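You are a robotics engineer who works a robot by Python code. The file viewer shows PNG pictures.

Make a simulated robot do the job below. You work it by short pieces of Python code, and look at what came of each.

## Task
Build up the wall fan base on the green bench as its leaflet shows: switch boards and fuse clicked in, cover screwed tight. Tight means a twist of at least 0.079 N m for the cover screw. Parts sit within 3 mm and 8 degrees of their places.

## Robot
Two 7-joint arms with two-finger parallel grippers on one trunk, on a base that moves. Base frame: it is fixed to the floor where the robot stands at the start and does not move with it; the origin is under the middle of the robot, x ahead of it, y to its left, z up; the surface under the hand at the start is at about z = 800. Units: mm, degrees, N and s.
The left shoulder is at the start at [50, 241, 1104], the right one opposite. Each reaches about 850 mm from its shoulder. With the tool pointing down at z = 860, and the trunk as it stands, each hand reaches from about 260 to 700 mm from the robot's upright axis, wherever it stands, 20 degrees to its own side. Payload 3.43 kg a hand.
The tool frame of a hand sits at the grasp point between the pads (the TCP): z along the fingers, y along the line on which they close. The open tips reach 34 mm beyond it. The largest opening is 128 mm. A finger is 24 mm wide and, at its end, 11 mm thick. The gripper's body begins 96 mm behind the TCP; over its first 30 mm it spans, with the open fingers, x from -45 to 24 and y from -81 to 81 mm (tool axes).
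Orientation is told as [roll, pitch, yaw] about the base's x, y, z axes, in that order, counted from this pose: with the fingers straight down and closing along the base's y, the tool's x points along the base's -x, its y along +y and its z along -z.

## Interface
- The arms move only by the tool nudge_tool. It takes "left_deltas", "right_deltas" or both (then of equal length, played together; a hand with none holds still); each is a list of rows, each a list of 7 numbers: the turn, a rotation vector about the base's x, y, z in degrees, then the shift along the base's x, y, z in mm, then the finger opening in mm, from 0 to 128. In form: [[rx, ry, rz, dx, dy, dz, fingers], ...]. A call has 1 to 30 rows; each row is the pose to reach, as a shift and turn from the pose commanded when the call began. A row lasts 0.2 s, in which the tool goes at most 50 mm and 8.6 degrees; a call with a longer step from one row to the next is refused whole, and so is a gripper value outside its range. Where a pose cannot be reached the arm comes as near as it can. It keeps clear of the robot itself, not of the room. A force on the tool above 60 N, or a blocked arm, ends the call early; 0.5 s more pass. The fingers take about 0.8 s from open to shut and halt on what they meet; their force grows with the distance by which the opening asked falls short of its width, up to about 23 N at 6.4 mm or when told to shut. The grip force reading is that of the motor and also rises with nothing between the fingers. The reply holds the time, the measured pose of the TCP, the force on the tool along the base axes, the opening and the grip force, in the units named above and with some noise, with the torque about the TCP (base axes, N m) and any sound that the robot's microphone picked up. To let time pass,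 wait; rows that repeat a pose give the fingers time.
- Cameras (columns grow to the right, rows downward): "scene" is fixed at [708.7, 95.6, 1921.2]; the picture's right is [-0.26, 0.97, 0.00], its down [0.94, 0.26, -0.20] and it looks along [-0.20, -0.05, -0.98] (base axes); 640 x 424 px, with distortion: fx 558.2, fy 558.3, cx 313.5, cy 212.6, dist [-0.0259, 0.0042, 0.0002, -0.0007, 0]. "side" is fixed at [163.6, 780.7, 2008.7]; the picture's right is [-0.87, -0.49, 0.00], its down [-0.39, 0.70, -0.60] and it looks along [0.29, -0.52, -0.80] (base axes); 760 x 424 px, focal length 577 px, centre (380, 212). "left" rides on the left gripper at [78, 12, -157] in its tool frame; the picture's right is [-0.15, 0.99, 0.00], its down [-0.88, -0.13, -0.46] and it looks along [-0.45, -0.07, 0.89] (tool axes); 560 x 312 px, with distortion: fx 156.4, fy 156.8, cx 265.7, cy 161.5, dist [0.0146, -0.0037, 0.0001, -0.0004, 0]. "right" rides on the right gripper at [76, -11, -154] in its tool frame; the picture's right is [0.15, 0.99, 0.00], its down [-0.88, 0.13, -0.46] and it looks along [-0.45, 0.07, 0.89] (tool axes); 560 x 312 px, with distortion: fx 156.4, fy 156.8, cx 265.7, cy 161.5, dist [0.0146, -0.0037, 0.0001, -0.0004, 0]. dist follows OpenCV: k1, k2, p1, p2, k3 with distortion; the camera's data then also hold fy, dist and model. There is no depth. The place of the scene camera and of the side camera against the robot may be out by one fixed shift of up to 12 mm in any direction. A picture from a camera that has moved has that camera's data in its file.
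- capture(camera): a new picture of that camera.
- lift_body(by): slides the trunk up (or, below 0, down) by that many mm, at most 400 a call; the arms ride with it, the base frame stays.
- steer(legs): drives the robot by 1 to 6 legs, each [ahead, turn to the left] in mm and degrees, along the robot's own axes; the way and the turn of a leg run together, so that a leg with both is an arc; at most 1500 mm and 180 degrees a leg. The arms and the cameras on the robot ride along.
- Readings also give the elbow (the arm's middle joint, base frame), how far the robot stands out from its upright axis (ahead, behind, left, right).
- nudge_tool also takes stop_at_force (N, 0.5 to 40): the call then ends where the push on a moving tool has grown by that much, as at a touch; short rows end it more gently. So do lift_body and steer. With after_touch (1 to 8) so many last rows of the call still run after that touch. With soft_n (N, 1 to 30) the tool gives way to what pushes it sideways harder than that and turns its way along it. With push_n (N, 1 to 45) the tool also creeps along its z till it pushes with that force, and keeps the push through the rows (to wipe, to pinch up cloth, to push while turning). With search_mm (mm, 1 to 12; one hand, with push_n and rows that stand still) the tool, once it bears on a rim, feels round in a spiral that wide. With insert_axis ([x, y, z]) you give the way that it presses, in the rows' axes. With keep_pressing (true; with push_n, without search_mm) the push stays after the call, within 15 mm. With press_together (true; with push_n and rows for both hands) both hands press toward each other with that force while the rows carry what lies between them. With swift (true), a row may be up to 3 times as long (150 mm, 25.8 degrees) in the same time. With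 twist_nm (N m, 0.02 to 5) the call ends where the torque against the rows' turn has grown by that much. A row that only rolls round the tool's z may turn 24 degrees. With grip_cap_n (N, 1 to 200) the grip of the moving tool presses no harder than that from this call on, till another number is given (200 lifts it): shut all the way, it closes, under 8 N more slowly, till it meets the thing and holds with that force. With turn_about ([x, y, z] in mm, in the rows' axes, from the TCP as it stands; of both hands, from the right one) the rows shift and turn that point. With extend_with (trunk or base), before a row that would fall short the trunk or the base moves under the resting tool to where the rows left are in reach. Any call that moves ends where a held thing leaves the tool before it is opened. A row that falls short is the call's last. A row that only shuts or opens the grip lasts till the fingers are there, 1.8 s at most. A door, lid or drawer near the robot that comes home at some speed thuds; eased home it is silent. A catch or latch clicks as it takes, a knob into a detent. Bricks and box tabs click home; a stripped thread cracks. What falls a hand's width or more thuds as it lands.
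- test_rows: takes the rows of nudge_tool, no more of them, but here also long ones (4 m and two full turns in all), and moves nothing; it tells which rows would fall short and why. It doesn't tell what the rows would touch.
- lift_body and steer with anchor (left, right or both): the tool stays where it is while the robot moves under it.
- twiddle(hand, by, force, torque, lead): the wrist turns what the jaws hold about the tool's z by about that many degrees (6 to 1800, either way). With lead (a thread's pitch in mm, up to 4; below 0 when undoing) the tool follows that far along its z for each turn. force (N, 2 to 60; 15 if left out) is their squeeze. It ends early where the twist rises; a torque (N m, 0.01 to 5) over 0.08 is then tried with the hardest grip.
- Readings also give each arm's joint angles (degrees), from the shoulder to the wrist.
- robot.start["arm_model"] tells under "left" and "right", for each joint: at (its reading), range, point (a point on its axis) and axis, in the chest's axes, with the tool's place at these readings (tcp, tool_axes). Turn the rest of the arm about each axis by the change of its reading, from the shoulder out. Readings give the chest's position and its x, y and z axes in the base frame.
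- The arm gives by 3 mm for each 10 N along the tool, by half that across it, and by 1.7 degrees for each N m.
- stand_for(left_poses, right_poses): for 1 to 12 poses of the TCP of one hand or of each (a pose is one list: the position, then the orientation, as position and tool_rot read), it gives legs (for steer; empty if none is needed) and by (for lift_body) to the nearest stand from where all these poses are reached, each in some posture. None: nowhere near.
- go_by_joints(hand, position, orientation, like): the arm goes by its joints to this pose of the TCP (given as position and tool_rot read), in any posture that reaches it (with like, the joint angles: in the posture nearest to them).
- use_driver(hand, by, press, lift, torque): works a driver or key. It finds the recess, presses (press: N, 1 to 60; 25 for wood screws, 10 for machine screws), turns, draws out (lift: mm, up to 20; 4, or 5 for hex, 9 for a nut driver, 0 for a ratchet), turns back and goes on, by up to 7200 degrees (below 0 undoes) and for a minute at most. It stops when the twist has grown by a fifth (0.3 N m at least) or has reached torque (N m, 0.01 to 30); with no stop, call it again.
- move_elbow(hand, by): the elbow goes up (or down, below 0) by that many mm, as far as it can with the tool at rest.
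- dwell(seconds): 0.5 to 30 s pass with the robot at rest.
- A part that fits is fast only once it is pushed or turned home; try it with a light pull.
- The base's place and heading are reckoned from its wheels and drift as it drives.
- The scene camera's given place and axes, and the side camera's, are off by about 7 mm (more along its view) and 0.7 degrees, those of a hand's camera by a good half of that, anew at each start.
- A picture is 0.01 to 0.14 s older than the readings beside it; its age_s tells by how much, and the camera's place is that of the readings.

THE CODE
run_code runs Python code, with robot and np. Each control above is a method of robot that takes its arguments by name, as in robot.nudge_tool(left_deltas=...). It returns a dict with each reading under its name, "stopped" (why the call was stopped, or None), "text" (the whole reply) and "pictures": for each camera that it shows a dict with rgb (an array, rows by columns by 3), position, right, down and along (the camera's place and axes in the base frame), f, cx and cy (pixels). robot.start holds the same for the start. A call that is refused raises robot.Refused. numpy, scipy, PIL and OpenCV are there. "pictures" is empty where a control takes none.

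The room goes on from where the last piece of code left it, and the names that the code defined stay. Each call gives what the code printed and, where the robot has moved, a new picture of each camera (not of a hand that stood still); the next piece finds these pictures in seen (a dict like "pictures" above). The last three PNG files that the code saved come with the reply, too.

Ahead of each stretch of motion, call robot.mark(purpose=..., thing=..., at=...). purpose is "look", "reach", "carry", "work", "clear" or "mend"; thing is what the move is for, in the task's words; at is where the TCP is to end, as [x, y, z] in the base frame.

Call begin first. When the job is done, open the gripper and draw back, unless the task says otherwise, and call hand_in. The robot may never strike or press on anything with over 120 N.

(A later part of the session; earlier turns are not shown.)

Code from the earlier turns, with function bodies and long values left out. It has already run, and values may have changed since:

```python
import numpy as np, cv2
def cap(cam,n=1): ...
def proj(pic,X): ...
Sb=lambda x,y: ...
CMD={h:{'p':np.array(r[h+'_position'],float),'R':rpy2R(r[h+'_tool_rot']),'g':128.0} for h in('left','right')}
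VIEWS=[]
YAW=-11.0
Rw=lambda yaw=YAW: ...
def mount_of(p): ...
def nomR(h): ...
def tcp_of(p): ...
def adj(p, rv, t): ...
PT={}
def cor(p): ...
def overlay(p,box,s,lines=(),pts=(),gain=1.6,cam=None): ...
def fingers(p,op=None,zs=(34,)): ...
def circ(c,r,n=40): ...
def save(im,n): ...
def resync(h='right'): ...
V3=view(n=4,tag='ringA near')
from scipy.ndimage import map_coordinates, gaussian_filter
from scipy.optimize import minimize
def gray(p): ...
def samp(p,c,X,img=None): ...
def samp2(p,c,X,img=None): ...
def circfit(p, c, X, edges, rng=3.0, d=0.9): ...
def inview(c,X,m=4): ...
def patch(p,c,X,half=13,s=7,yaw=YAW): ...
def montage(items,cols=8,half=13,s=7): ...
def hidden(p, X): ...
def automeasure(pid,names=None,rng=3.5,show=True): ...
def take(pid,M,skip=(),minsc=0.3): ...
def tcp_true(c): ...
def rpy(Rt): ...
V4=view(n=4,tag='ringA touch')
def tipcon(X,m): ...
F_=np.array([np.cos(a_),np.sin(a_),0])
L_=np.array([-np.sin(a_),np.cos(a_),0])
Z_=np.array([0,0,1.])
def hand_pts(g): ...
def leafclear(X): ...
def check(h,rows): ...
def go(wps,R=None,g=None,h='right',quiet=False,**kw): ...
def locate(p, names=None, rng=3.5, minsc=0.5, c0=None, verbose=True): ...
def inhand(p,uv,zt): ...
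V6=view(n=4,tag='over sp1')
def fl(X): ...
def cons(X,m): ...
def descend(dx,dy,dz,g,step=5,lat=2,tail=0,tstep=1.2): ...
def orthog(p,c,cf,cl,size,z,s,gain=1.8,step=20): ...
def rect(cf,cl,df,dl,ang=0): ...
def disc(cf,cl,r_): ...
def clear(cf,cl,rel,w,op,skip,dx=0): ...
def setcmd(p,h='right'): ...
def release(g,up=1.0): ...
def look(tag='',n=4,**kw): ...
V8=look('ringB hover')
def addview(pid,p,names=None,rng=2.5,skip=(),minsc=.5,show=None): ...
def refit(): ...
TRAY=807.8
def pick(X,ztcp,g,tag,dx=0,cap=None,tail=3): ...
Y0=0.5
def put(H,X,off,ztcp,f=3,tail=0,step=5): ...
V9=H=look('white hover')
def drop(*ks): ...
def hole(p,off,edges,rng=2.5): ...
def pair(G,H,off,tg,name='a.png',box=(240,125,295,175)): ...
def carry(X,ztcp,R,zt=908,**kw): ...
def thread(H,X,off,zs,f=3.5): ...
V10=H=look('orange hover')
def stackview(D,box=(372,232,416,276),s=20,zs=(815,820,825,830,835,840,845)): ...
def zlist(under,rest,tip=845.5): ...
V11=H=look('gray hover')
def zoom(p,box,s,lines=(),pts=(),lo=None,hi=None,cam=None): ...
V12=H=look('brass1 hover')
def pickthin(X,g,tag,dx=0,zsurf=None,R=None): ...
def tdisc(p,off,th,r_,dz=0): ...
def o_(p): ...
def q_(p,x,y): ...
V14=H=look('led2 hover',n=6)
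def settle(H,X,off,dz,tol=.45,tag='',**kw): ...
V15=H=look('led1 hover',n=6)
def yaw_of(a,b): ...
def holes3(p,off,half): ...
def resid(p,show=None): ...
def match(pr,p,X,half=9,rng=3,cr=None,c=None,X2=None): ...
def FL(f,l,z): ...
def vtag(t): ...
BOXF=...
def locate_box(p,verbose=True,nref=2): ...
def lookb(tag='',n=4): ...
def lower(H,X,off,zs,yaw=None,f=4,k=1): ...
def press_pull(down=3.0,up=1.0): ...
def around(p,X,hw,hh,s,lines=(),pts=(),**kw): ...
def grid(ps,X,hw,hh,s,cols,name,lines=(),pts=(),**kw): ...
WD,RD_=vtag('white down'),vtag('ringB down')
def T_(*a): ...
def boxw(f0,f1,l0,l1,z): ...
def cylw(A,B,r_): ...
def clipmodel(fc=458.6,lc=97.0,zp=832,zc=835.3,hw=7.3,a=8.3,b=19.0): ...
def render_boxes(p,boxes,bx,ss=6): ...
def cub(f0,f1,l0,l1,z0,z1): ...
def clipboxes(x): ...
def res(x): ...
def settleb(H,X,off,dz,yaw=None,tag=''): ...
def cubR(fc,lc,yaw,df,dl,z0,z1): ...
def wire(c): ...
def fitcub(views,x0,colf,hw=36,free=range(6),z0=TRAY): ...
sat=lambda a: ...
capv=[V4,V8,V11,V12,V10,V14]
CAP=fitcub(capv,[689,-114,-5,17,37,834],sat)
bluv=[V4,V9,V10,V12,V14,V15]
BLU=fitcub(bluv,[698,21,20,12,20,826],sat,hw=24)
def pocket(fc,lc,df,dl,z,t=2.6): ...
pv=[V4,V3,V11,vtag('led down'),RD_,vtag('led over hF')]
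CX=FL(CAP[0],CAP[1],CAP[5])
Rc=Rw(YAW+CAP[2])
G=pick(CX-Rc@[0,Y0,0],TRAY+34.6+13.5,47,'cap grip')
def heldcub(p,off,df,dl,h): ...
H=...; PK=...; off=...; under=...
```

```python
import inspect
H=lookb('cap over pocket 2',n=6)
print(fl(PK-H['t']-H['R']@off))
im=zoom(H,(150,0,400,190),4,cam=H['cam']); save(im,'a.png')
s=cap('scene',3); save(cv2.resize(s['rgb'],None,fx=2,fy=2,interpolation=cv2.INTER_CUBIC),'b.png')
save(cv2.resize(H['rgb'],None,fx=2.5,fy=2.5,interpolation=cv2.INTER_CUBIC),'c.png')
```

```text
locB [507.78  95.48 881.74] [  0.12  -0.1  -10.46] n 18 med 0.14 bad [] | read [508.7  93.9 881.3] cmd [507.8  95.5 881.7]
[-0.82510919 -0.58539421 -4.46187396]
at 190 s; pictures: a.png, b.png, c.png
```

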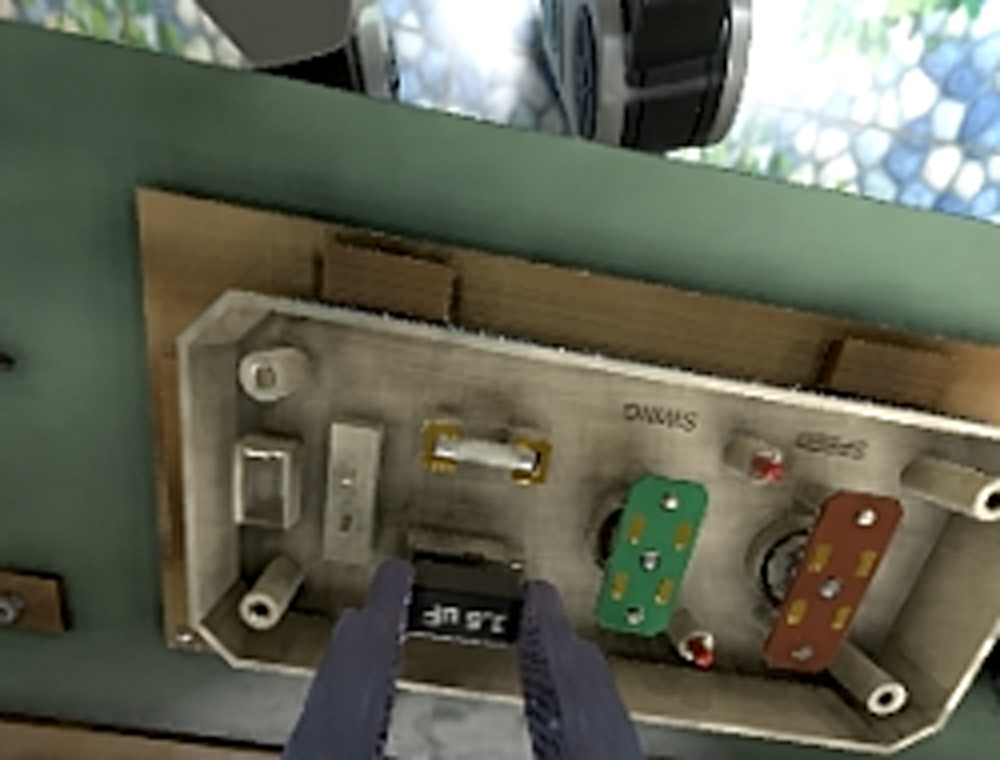

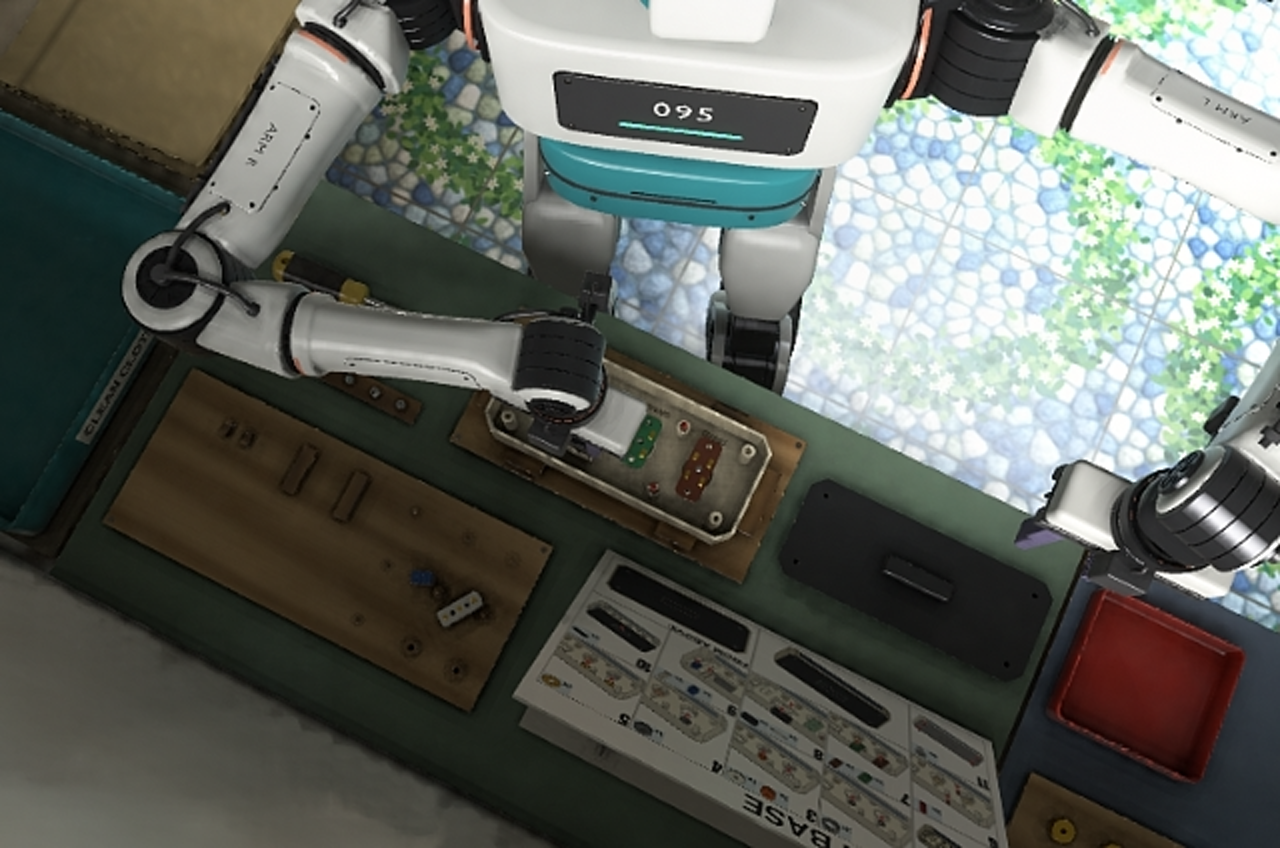

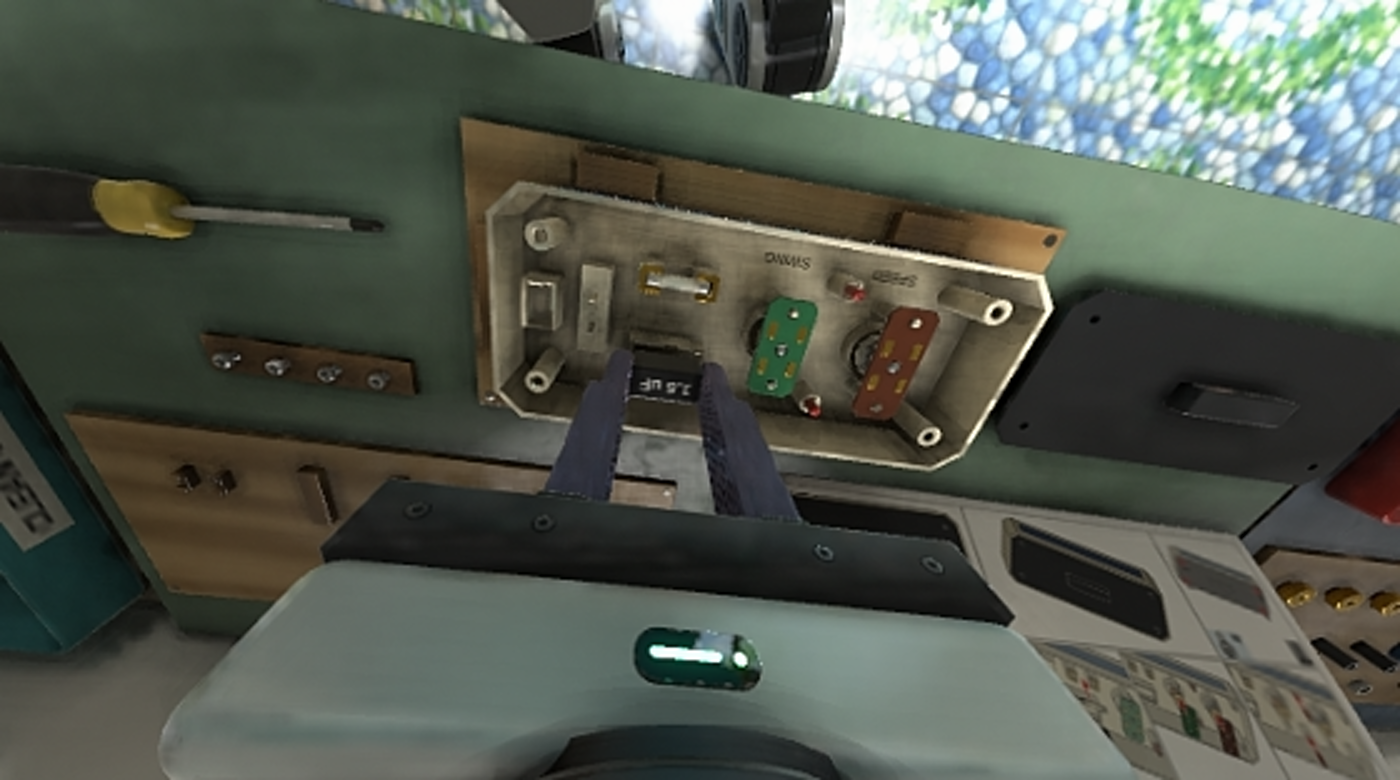

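```python
robot.mark(purpose='carry',thing='capacitor',at=(PK+[0,0,under-9.5]).round(1).tolist())
off2=off+[.2,0,0]
r=lower(H,PK,off2,[under+z for z in (832,830.5,829,827.5,825.5,823.5,821.5,820,819,818,817,816)],yaw=-10.9,f=5)
H2=lookb('cap in',n=4); print(fl(H2['t']+H2['R']@off2))
save(zoom(H2,(200,70,340,190),7,cam=H2['cam']),'a.png')
```

```text
corr [-0.63 -0.58] -0.44
t=193.0 stopped=stopped in row 12 (right hand): the force on the tool changed by as much as was asked; the commanded pose now lies on the row's line, as far along as the tool got
 right p=[515.9, -4.9, 867.3] rot=[0.2, 0.0, -11.2] F=[0.0, 0.1, 0.8] T=[0.04, -0.01, 0.0] open=36.8 grip=22.8 q=[84, 28, -84, 116, -94, 95, -72]
 | right joints allow a turn about the tool's z of: [240.0, -100.0] | stopped in row 12 (right hand): the force on the tool changed by as much as was asked; the commanded pose now lies on the row's line, as far along as the tool got
locB [506.59  95.16 868.23] [  0.11  -0.14 -11.01] n 18 med 0.16 bad ['rimFR*', 'rimFR*'] | read [506.8  95.6 867.7] cmd [507.4  93.6 867.3]
[507.07463342  95.75147789 819.9527509 ]
at 193 s; pictures: scene, right, side, a.png
```

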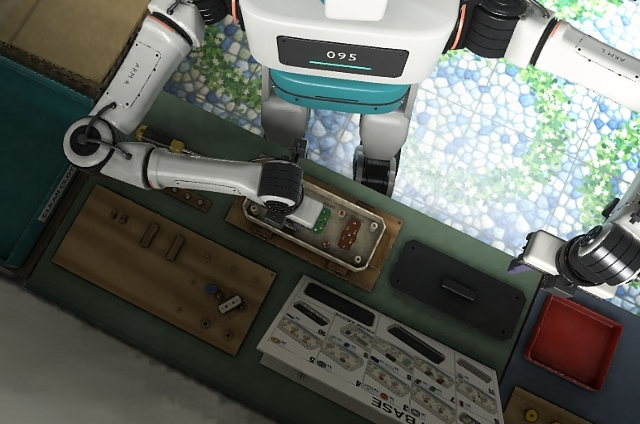

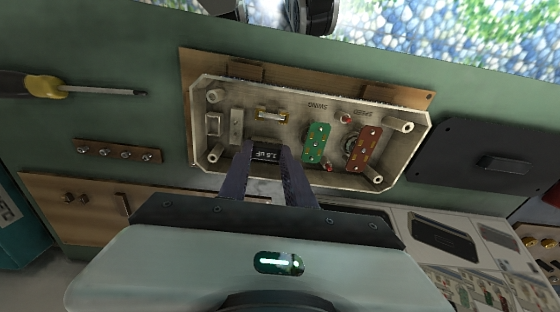

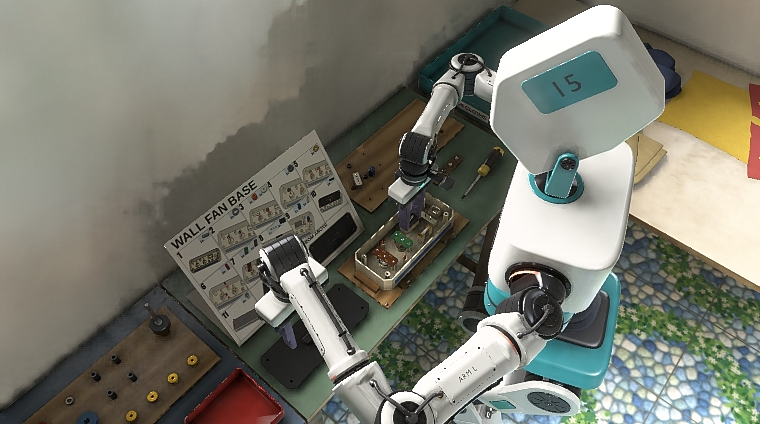

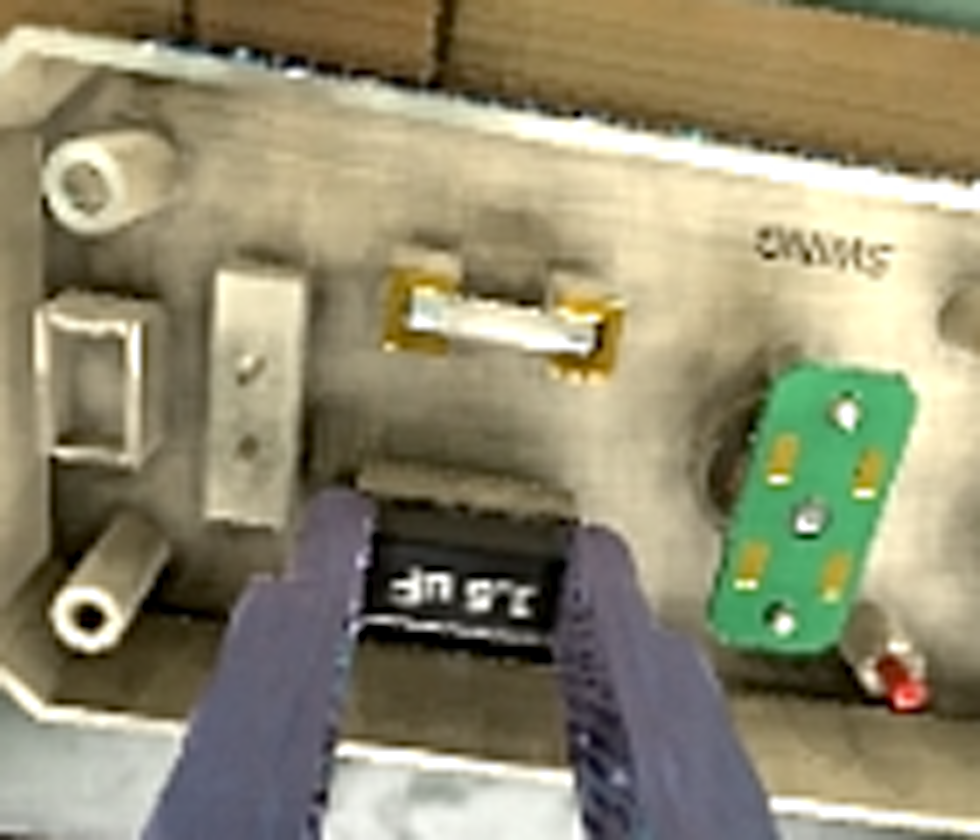

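```python
H2=lookb('cap in',n=10)
print([ (p.get('tag'),fl(p['cam']['position']).round(0)) for p in VIEWS if 'cam' in p and abs(fl(p['cam']['position'])[0]-440)<120][-40:])
vs=[H2,vtag('fuse free'),RD_,WD,V6,H]
grid(vs,FL(484,22,828),16,18,13,3,'a.png',lines=pocket(484,22,20,13.5,829))
print(BLU, fl(BLU) if len(BLU)==3 else '')
```

```text
locB [506.6   95.16 868.23] [  0.11  -0.14 -11.01] n 18 med 0.17 bad ['rimFR*', 'rimFR*'] | read [506.8  95.6 867.7] cmd [506.6  95.2 868.2]
[('ringB over sp2', array([ 402.,  141., 1053.])), ('ringB down', array([ 400.,  142., 1021.])), ('white over sp1', array([ 399.,  206., 1052.])), ('white down', array([ 400.,  206., 1025.])), ('', array([ 400.,  206., 1025.])), ('orange over sp2', array([ 401.,  141., 1055.])), ('orange down', array([ 401.,  142., 1028.])), ('gray over sp1', array([ 401.,  206., 1052.])), ('', array([ 401.,  206., 1052.])), ('gray down', array([ 402.,  205., 1032.])), ('brass1 over sp1', array([ 398.,  207., 1050.])), ('brass1 down', array([ 398.,  206., 1037.])), ('brass2 over sp2', array([ 401.,  144., 1050.])), ('brass2 down', array([ 401.,  143., 1042.])), ('', array([ 401.,  143., 1042.])), ('brass2 down2', array([ 400.,  142., 1038.])), ('brass2 released', array([ 401.,  141., 1036.])), ('led over hF', array([ 436.,  175., 1048.])), ('', array([ 435.,  175., 1044.])), ('led down', array([ 435.,  174., 1042.])), ('led down', array([ 435.,  173., 1033.])), ('led over hN', array([ 368.,  177., 1046.])), ('', array([ 367.,  175., 1044.])), ('led down', array([ 367.,  174., 1042.])), ('led down', array([ 366.,  174., 1033.])), ('brown over sp1', array([ 399.,  207., 1051.])), ('brown down', array([ 400.,  206., 1041.])), ('brown pulled', array([ 400.,  205., 1042.])), ('green over sp2', array([ 400.,  143., 1050.])),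 ('green down', array([ 400.,  141., 1040.])), ('fuse over clips', array([ 376.,   84., 1043.])), ('', array([ 376.,   82., 1042.])), ('fuse down', array([ 376.,   81., 1038.])), ('fuse down2', array([ 377.,   81., 1037.])), ('fuse free', array([ 376.,   81., 1044.])), ('fuse pressed', array([ 377.,   82., 1038.])), ('cap over pocket', array([ 425.,   81., 1046.])), ('cap over pocket 2', array([ 425.,   81., 1046.])), ('cap in', array([ 423.,   82., 1032.])), ('cap in', array([ 423.,   82., 1032.]))]
[(196, 106), (199, 135), (145, 120), (94, 111), (121, 102), (199, 103)]
[698.2953611   22.12533095  20.78243839  10.82817482  17.68505315
 830.35530654]
at 193 s; pictures: a.png
```

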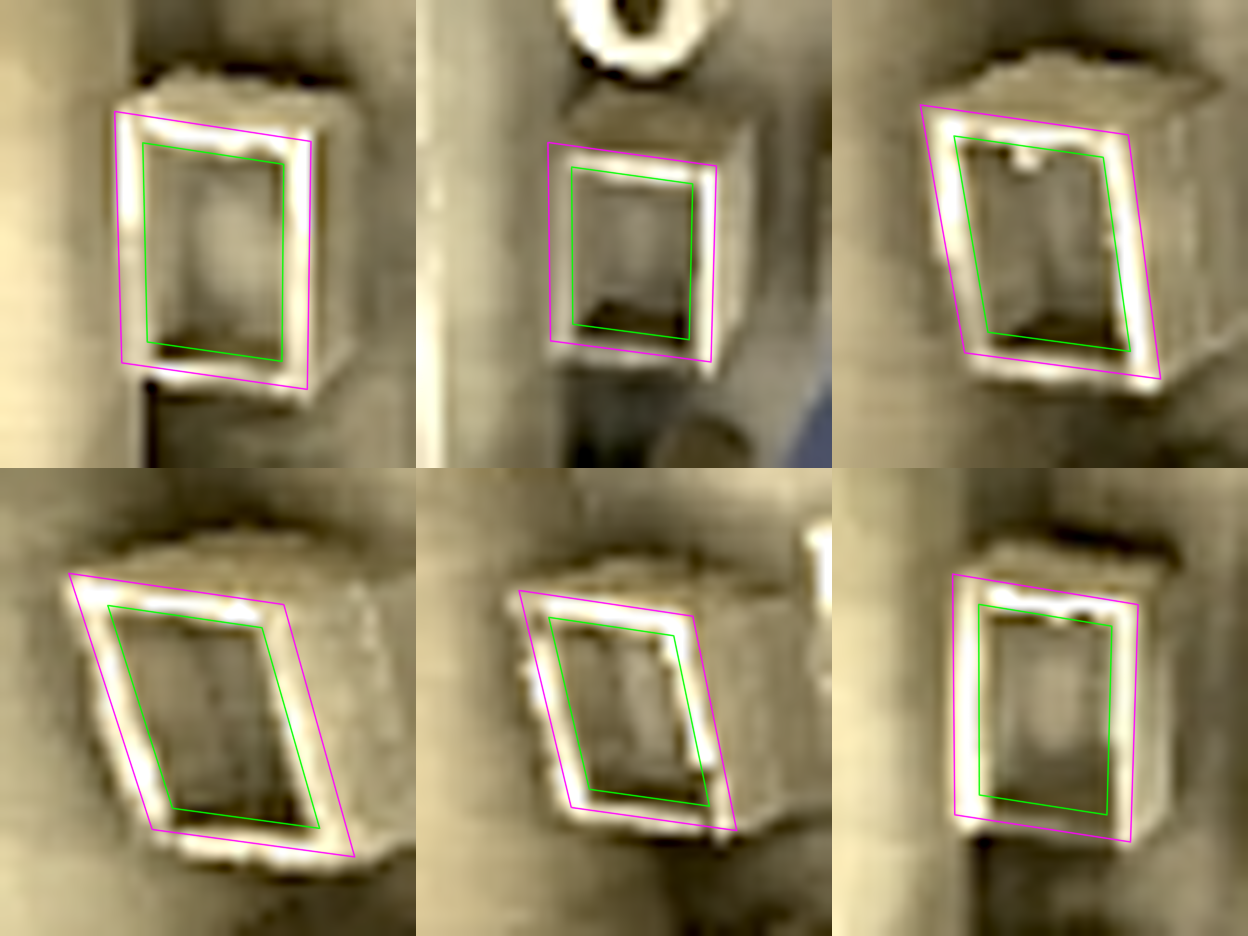

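```python
def ringscore(x,vs,d=2.2):
    fc,lc,df,dl,z=x; s=0; t=np.linspace(-.35,.35,12)
    for p in vs:
        for ax,sg in((0,1),(0,-1),(1,1),(1,-1)):
            if ax==0: P=np.array([FL(fc+sg*df/2,lc+u*dl,z) for u in t]); n=F_
            else: P=np.array([FL(fc+u*df,lc+sg*dl/2,z) for u in t]); n=L_
            a=samp2(p,p['cam'],P); b=samp2(p,p['cam'],P+n*d); c=samp2(p,p['cam'],P-n*d)
            s+=np.mean(np.minimum(a-b,a-c))
    return s
s=minimize(lambda x:-ringscore(x,vs),[484.7,21.9,23,15.5,829.3],method='Nelder-Mead',options=dict(xatol=.02,fatol=1e-5,initial_simplex=np.array([484.7,21.9,23,15.5,829.3])+np.r_[np.zeros((1,5)),np.eye(5)*.5]))
print(s.x)
im=np.hstack([orthog(p,p['cam'],484,25,(110,70),853,6,gain=1.2,step=10) for p in (H2,RD_,WD)]); save(im,'a.png')
```

```text
[484.06031212  22.88124898  23.9530861   16.24225116 830.76467996]
at 193 s; pictures: a.png
```

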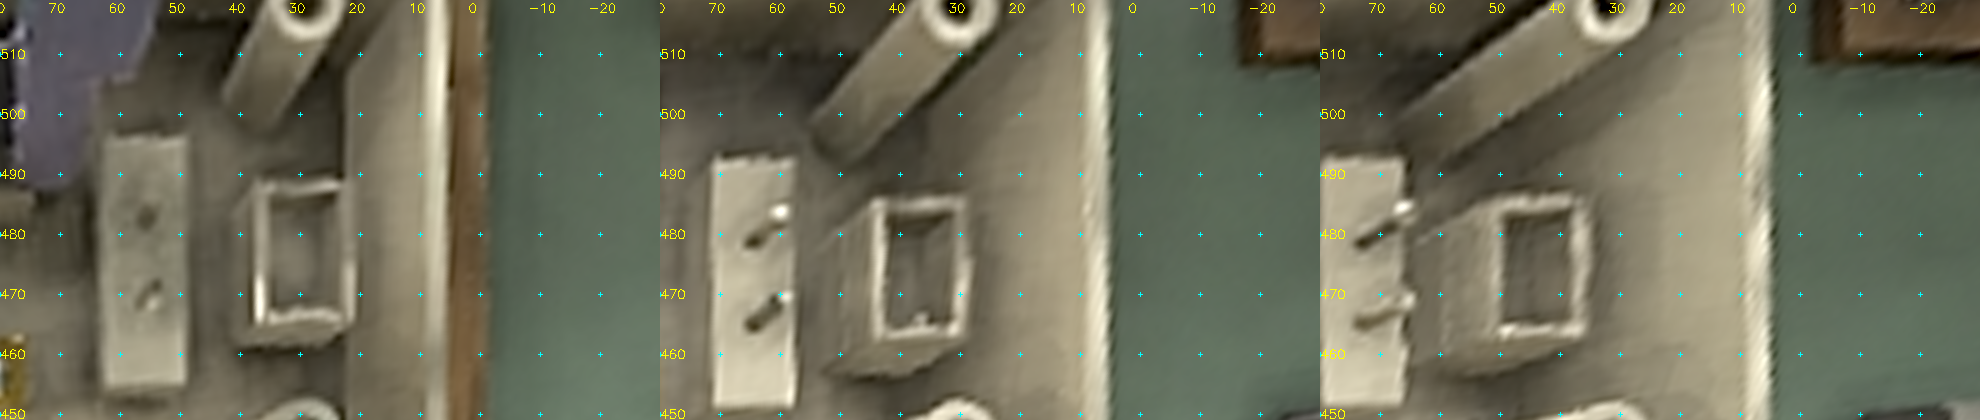

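```python
BP=FL(484.1,22.85,830.8)
L_1=[boxw(484.1-10.3,484.1+10.3,22.85-6.6,22.85+6.6,830.8),(boxw(484.1-10.3,484.1+10.3,22.85-6.6,22.85+6.6,820),(255,0,255))]
grid(vs,FL(484,22,828),16,18,13,3,'a.png',lines=L_1)
tv=[p for p in VIEWS if 'cam' in p and inview(p['cam'],FL(698,22,820),15) and not hidden(p,FL(698,22,820))]
tv=sorted(tv,key=lambda p:np.linalg.norm(p['cam']['position']-FL(698,22,820)))[:6]; print([p['tag'] for p in tv])
grid(tv,FL(698.3,22.1,820),16,18,13,3,'b.png',lines=wire(cubR(*BLU[:5],TRAY,BLU[5])))
```

```text
[(196, 106), (199, 135), (145, 120), (94, 111), (121, 102), (199, 103)]
['led2 grip', 'orange grip', 'led1 grip', 'led2 hover', 'ringA gripped', 'orange hover']
[(241, 79), (286, 97), (198, 74), (240, 79), (209, 147), (283, 95)]
at 193 s; pictures: a.png, b.png
```

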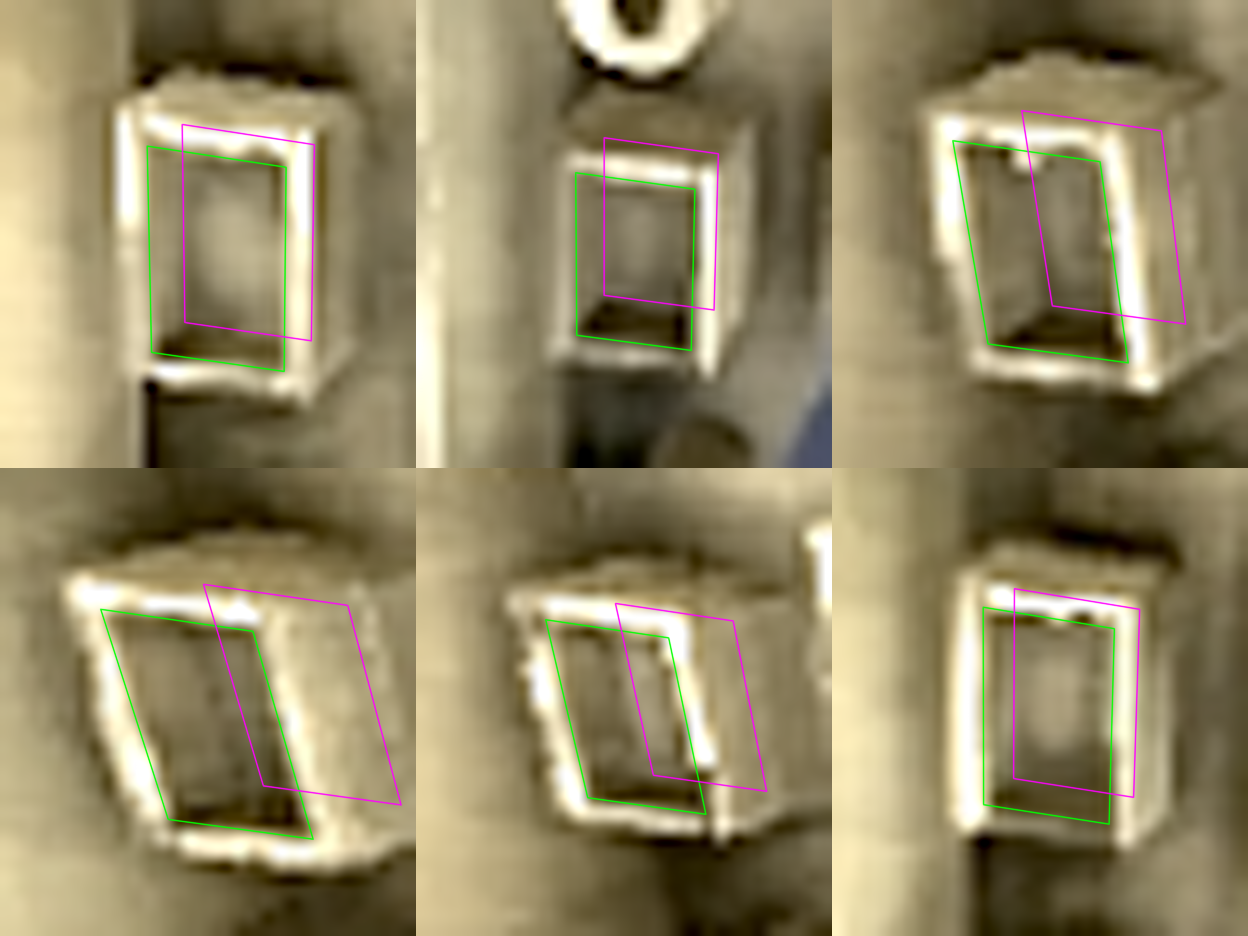

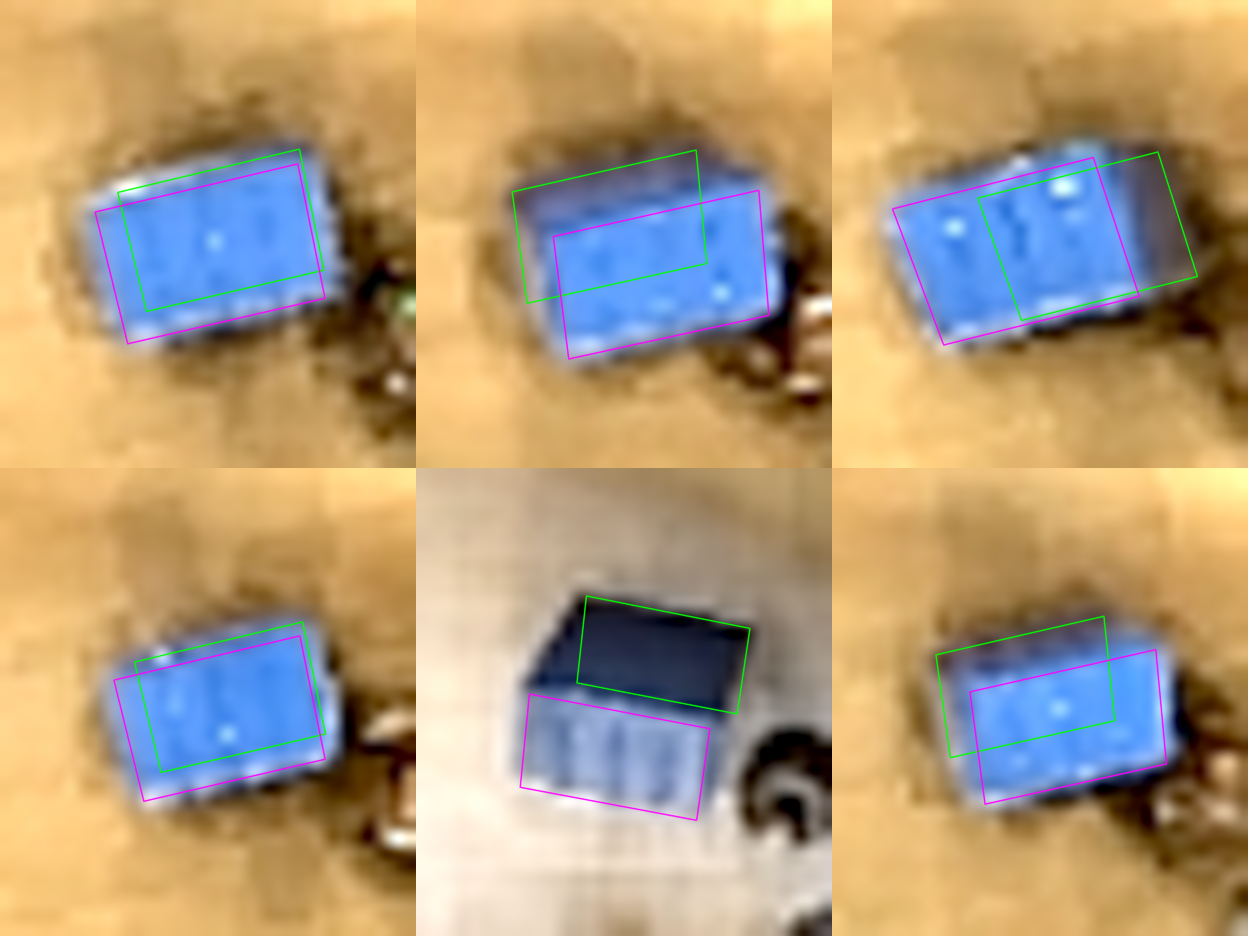

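```python
robot.mark(purpose='clear',thing='capacitor',at=(CMD['right']['p']+[0,0,35]).round(1).tolist())
release(45,up=0.5)
for k in ('capNR','capFL','capNL','capFR'): BOXF.pop(k,None)
Rb=Rw(YAW+20.8); XB=FL(698.2,22.2,TRAY)
DXB=-2.0
tgt=XB-Rb@[DXB,Y0,0]
robot.mark(purpose='reach',thing='blue block',at=[round(tgt[0],1),round(tgt[1],1),855])
carry(tgt,872,Rb,g=30,gspan=(.3,.8))
B1=look('blue hover',n=8)
grid([B1],FL(698.3,22.1,820),40,34,12,1,'a.png',lines=wire(cubR(698.2,22.2,20.8,12.5,19.5,TRAY,828.5)))
```

```text
rows 9 leaflet clearance 61.3
t=196.6 stopped=None
 right p=[689.3, -112.4, 872.4] rot=[-0.2, 0.0, 9.7] F=[0.5, 0.3, -0.1] T=[-0.02, -0.02, -0.01] open=29.6 grip=0.0 q=[85, 38, -82, 87, -94, 95, -132]
 | right joints allow a turn about the tool's z of: [300.0, -40.0]
loc [ 688.7  -112.96  872.17] [-0.11 -0.    9.81] n 1 med 0.01 bad [] | read [ 689.8 -113.   872.1] cmd [ 687.7 -112.3  872. ]
[(225, 112)]
at 197 s; pictures: scene, right, side, a.png
```

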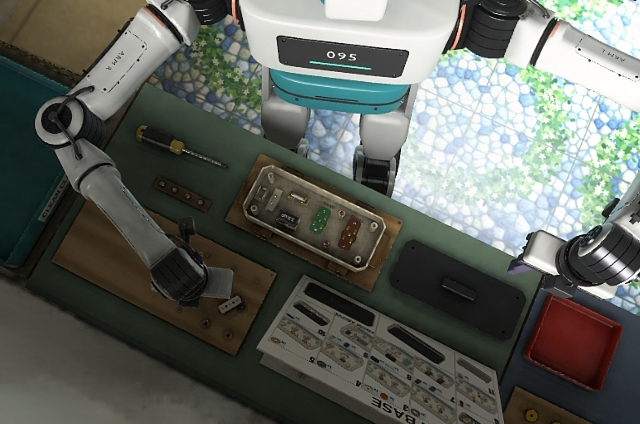

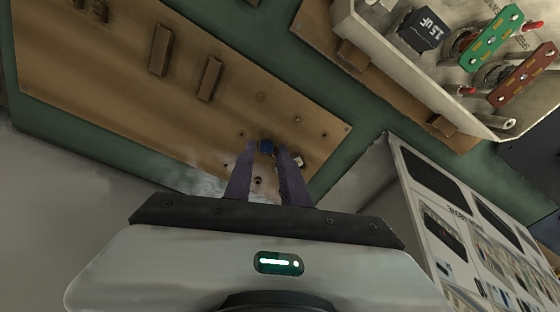

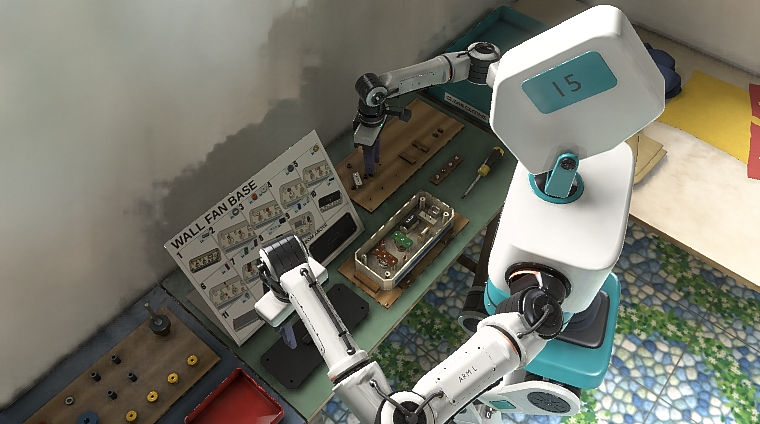

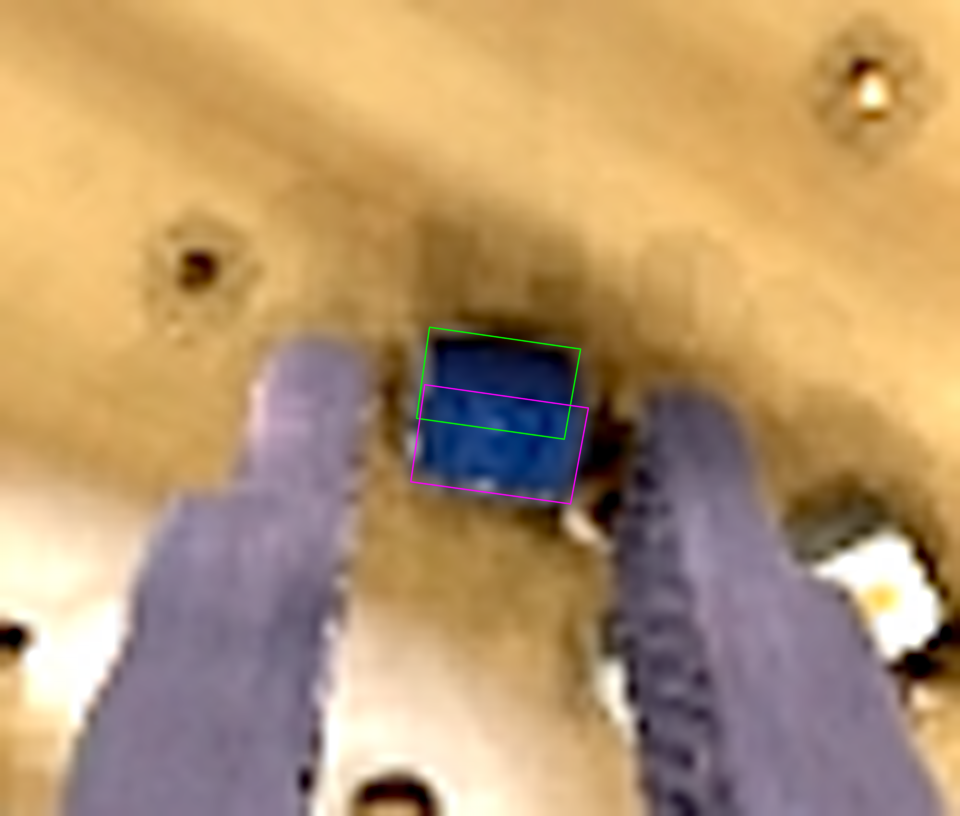

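```python
B2=pick(XB-Rb@[0,Y0,0],855.2,30,'blue grip',dx=DXB)
offb=B2['off']
def heldw(p,off,df,dl,h): return wire(heldcub(p,off,df,dl,h))
ln=heldw(B2,offb,12.5,19.5,20.5)+[(np.array([B2['t']+B2['R']@[12,s*(B2['open']/2+y),z] for y in(0,11,20)]),(255,255,0)) for s in(1,-1) for z in(34,24,14,4)]
grid([B2],FL(698.3,22.1,828),36,34,13,1,'a.png',lines=ln)
```

```text
t=198.9 stopped=None
 right p=[688.3, -112.8, 856.1] rot=[-0.2, 0.0, 9.7] F=[-0.2, -0.5, -0.5] T=[-0.01, 0.0, -0.01] open=19.1 grip=22.7 q=[83, 38, -83, 88, -96, 93, -132]
 | left_mean force: [0.04, -0.29, -0.04] | right_mean force: [0.04, 0.05, -0.1] | right joints allow a turn about the tool's z of: [300.0, -40.0]
loc [ 687.09 -113.    855.33] [-0.04  0.08  9.72] n 1 med 0.01 bad [] | read [ 687.  -112.5  856.1] cmd [ 687.7 -112.3  855.2]
part in tool [-2.81  0.65 47.53]
[(229, 120)]
at 199 s; pictures: scene, right, side, a.png
```

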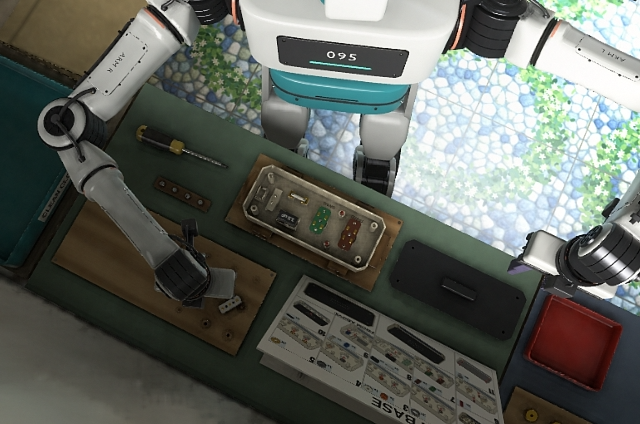

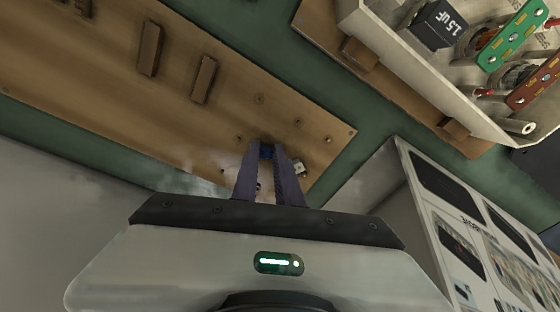

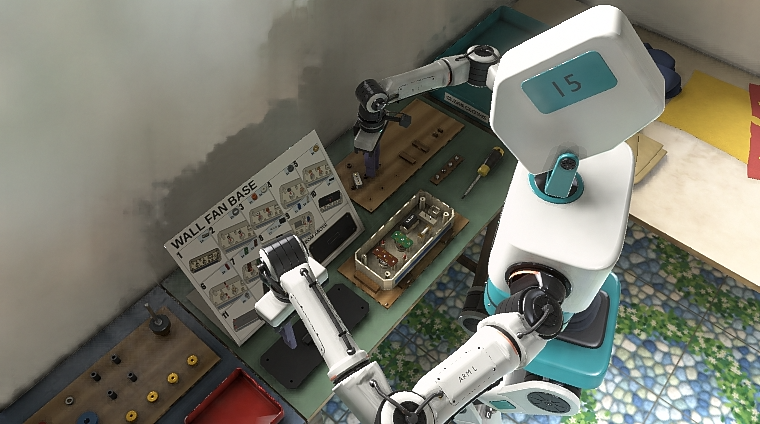

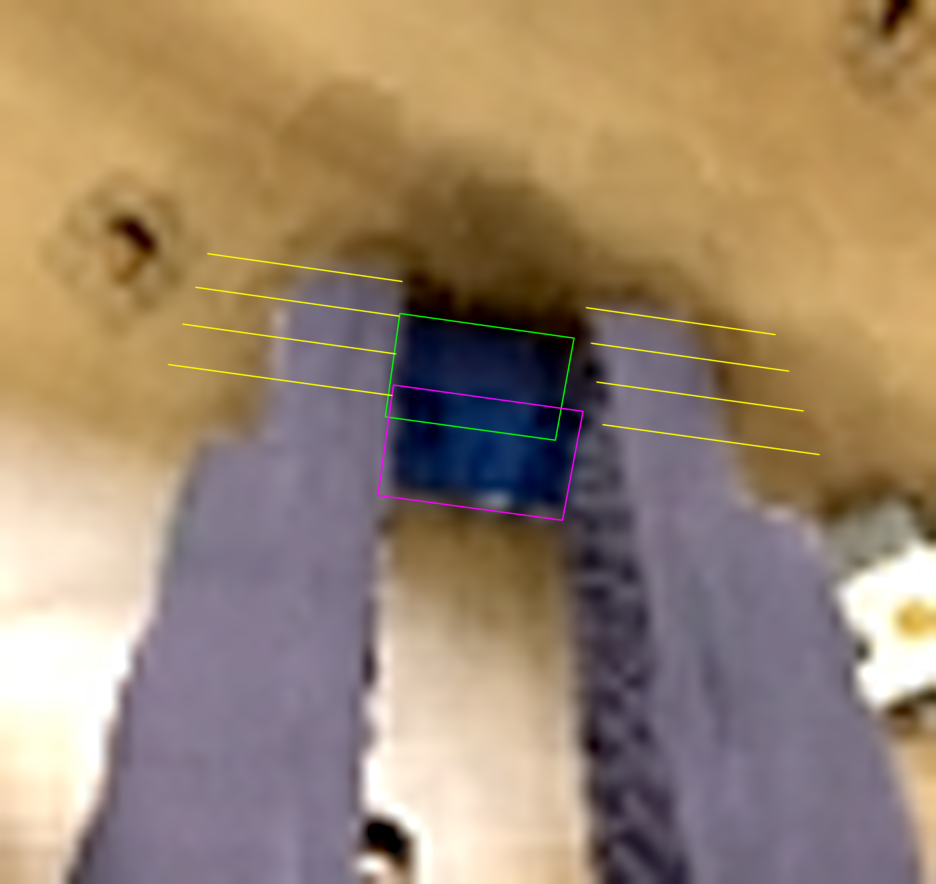

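```python
offb=np.array([-2.3,0.55,47.5]); Rp=Rw(-100.9)
tgt=BP-Rp@offb
robot.mark(purpose='carry',thing='blue block',at=[round(tgt[0],1),round(tgt[1],1),867.5])
carry(tgt,883.5,Rp,zt=915,rspan=(.08,.85),w=44)
H=lookb('blue over pocket',n=10)
print(fl(BP-H['t']-H['R']@offb))
ln=heldw(H,offb,12.5,19.5,20.5)+[(boxw(484.1-10.3,484.1+10.3,22.85-6.6,22.85+6.6,830.8),(255,255,0))]
grid([H],BP,36,34,13,1,'a.png',lines=ln); grid([H],BP,36,34,13,1,'b.png')
```

```text
rows 25 leaflet clearance 78.0
t=204.2 stopped=None
 right p=[480.5, -65.8, 882.5] rot=[-0.2, 0.1, -100.8] F=[0.4, -0.2, -0.3] T=[-0.01, 0.0, -0.02] open=19.1 grip=23.6 q=[86, 40, -82, 130, -89, 96, 20]
 | right joints allow a turn about the tool's z of: [150.0, -190.0]
Traceback (most recent call last):
  File "code66", line 32, in lookb
    p=view(n=n,tag=tag); locate_box(p); setcmd(p); return p
                         ~~~~~~~~~~^^^
  File "code66", line 27, in locate_box
    s=least_squares(f,np.zeros(6),loss='soft_l1',f_scale=50); s=least_squares(f,s.x); c=adj(base,s.x[:3],s.x[3:])
  File "code66", line 25, in f
    e=((proj(adj(base,x[:3],x[3:]),X)-U)/S).ravel(); yw=x[:3]@ez
        ~~~~^^^^^^^^^^^^^^^^^^^^^^^^^
  File "code2", line 23, in proj
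    return np.stack([K[0,0]*xd+K[0,2],K[1,1]*yd+K[1,2]],-1).reshape(sh+(2,))
           ~~~~~~~~~~~~~~~~~~~~~~~~~~~~~~~~~~~~~~~~~~~~~~~~~~~~~~~~^^^^^^^^^
ValueError: cannot reshape array of size 0 into shape (2,)
at 204 s; pictures: scene, right, side
```

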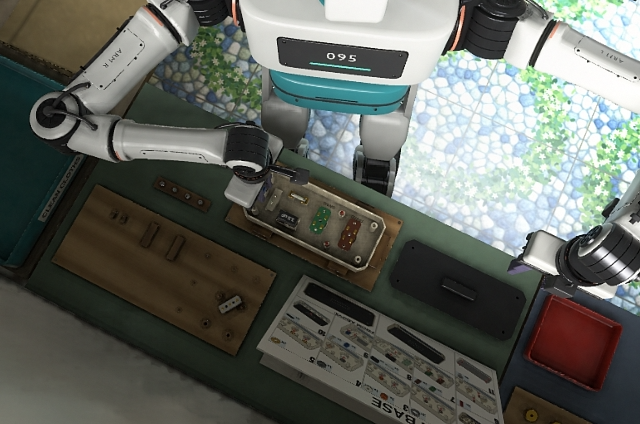

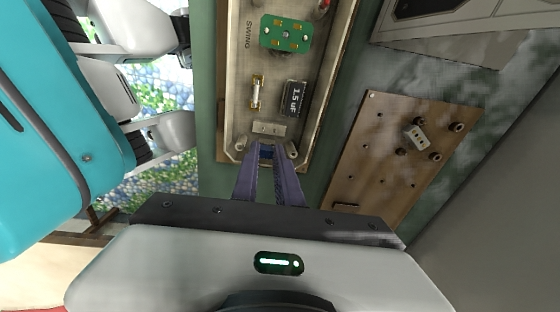

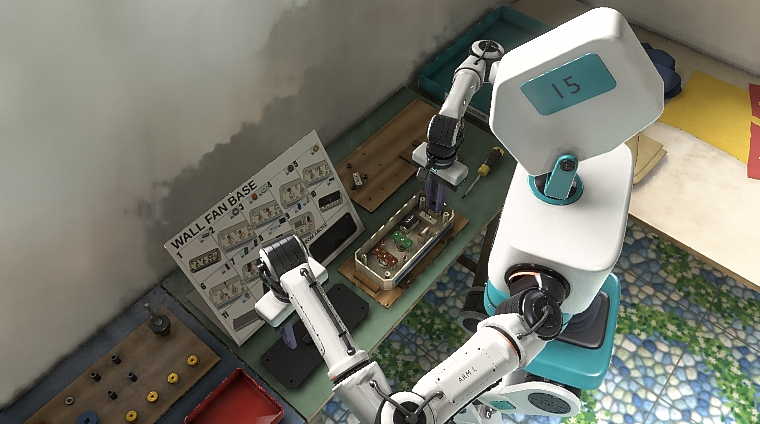

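```python
def hidden(p,X):
    u=proj(cor(p),X)
    if 118<u[0]<445 and u[1]>186+ (u[0]-150)*0.075: return True
    if u[1]>290: return True
    t,R=tcp_of(p)
    for sg in(1,-1):
        for prof in ([(-1,35),(11,35),(-1,-10),(12.5,-10)],[(-1,-8),(20,-8),(-1,-90),(25,-90)]):
            pts=[t+R@[x,sg*(p['open']/2+y),z] for x in(-12,12) for y,z in prof]
            hull=cv2.convexHull(proj(cor(p),np.array(pts)).astype(np.float32))
            if cv2.pointPolygonTest(hull,(float(u[0]),float(u[1])),True)>-2.0: return True
    return False
print({k:fl(v).round(1) for k,v in BOXF.items()})
H=lookb('blue over pocket',n=10)
print(fl(BP-H['t']-H['R']@offb))
ln=heldw(H,offb,12.5,19.5,20.5)+[(boxw(484.1-10.3,484.1+10.3,22.85-6.6,22.85+6.6,830.8),(255,255,0))]+[circ(PT[k],6) for k in('bFR','bNR')]+[circ(PT[k],2) for k in('pinN','pinF')]
grid([H],BP,42,34,12,1,'a.png',lines=ln); grid([H],BP,42,34,12,1,'b.png')
```

```text
{'bFR': array([520.6,  27.9, 849.2]), 'bFL': array([520.3, 255.6, 849.1]), 'bNL': array([446.6, 255.8, 849.2]), 'bNR': array([446.9,  27.7, 849.2]), 'pad': array([508.,  52., 825.]), 'padN': array([460.,  52., 825.]), 'blu': array([473.,  22., 831.]), 'bluF': array([495.,  22., 831.]), 'clipL': array([458., 113., 835.]), 'clipR': array([458.,  84., 835.]), 'rimNL': array([432., 262., 853.]), 'rimFR': array([535.,  22., 853.]), 'rimFL': array([535., 262., 853.]), 'rimNR': array([432.,  22., 853.])}
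locB [482.13  27.08 882.25] [-1.9000e-01  5.0000e-02 -1.0096e+02] n 6 med 0.06 bad ['pad*'] | read [482.7  27.2 882.8] cmd [483.5  25.1 883.5]
[ 1.5806566  -1.96840577 -3.94195464]
[(224, 114)]
[(224, 114)]
at 204 s; pictures: a.png, b.png
```

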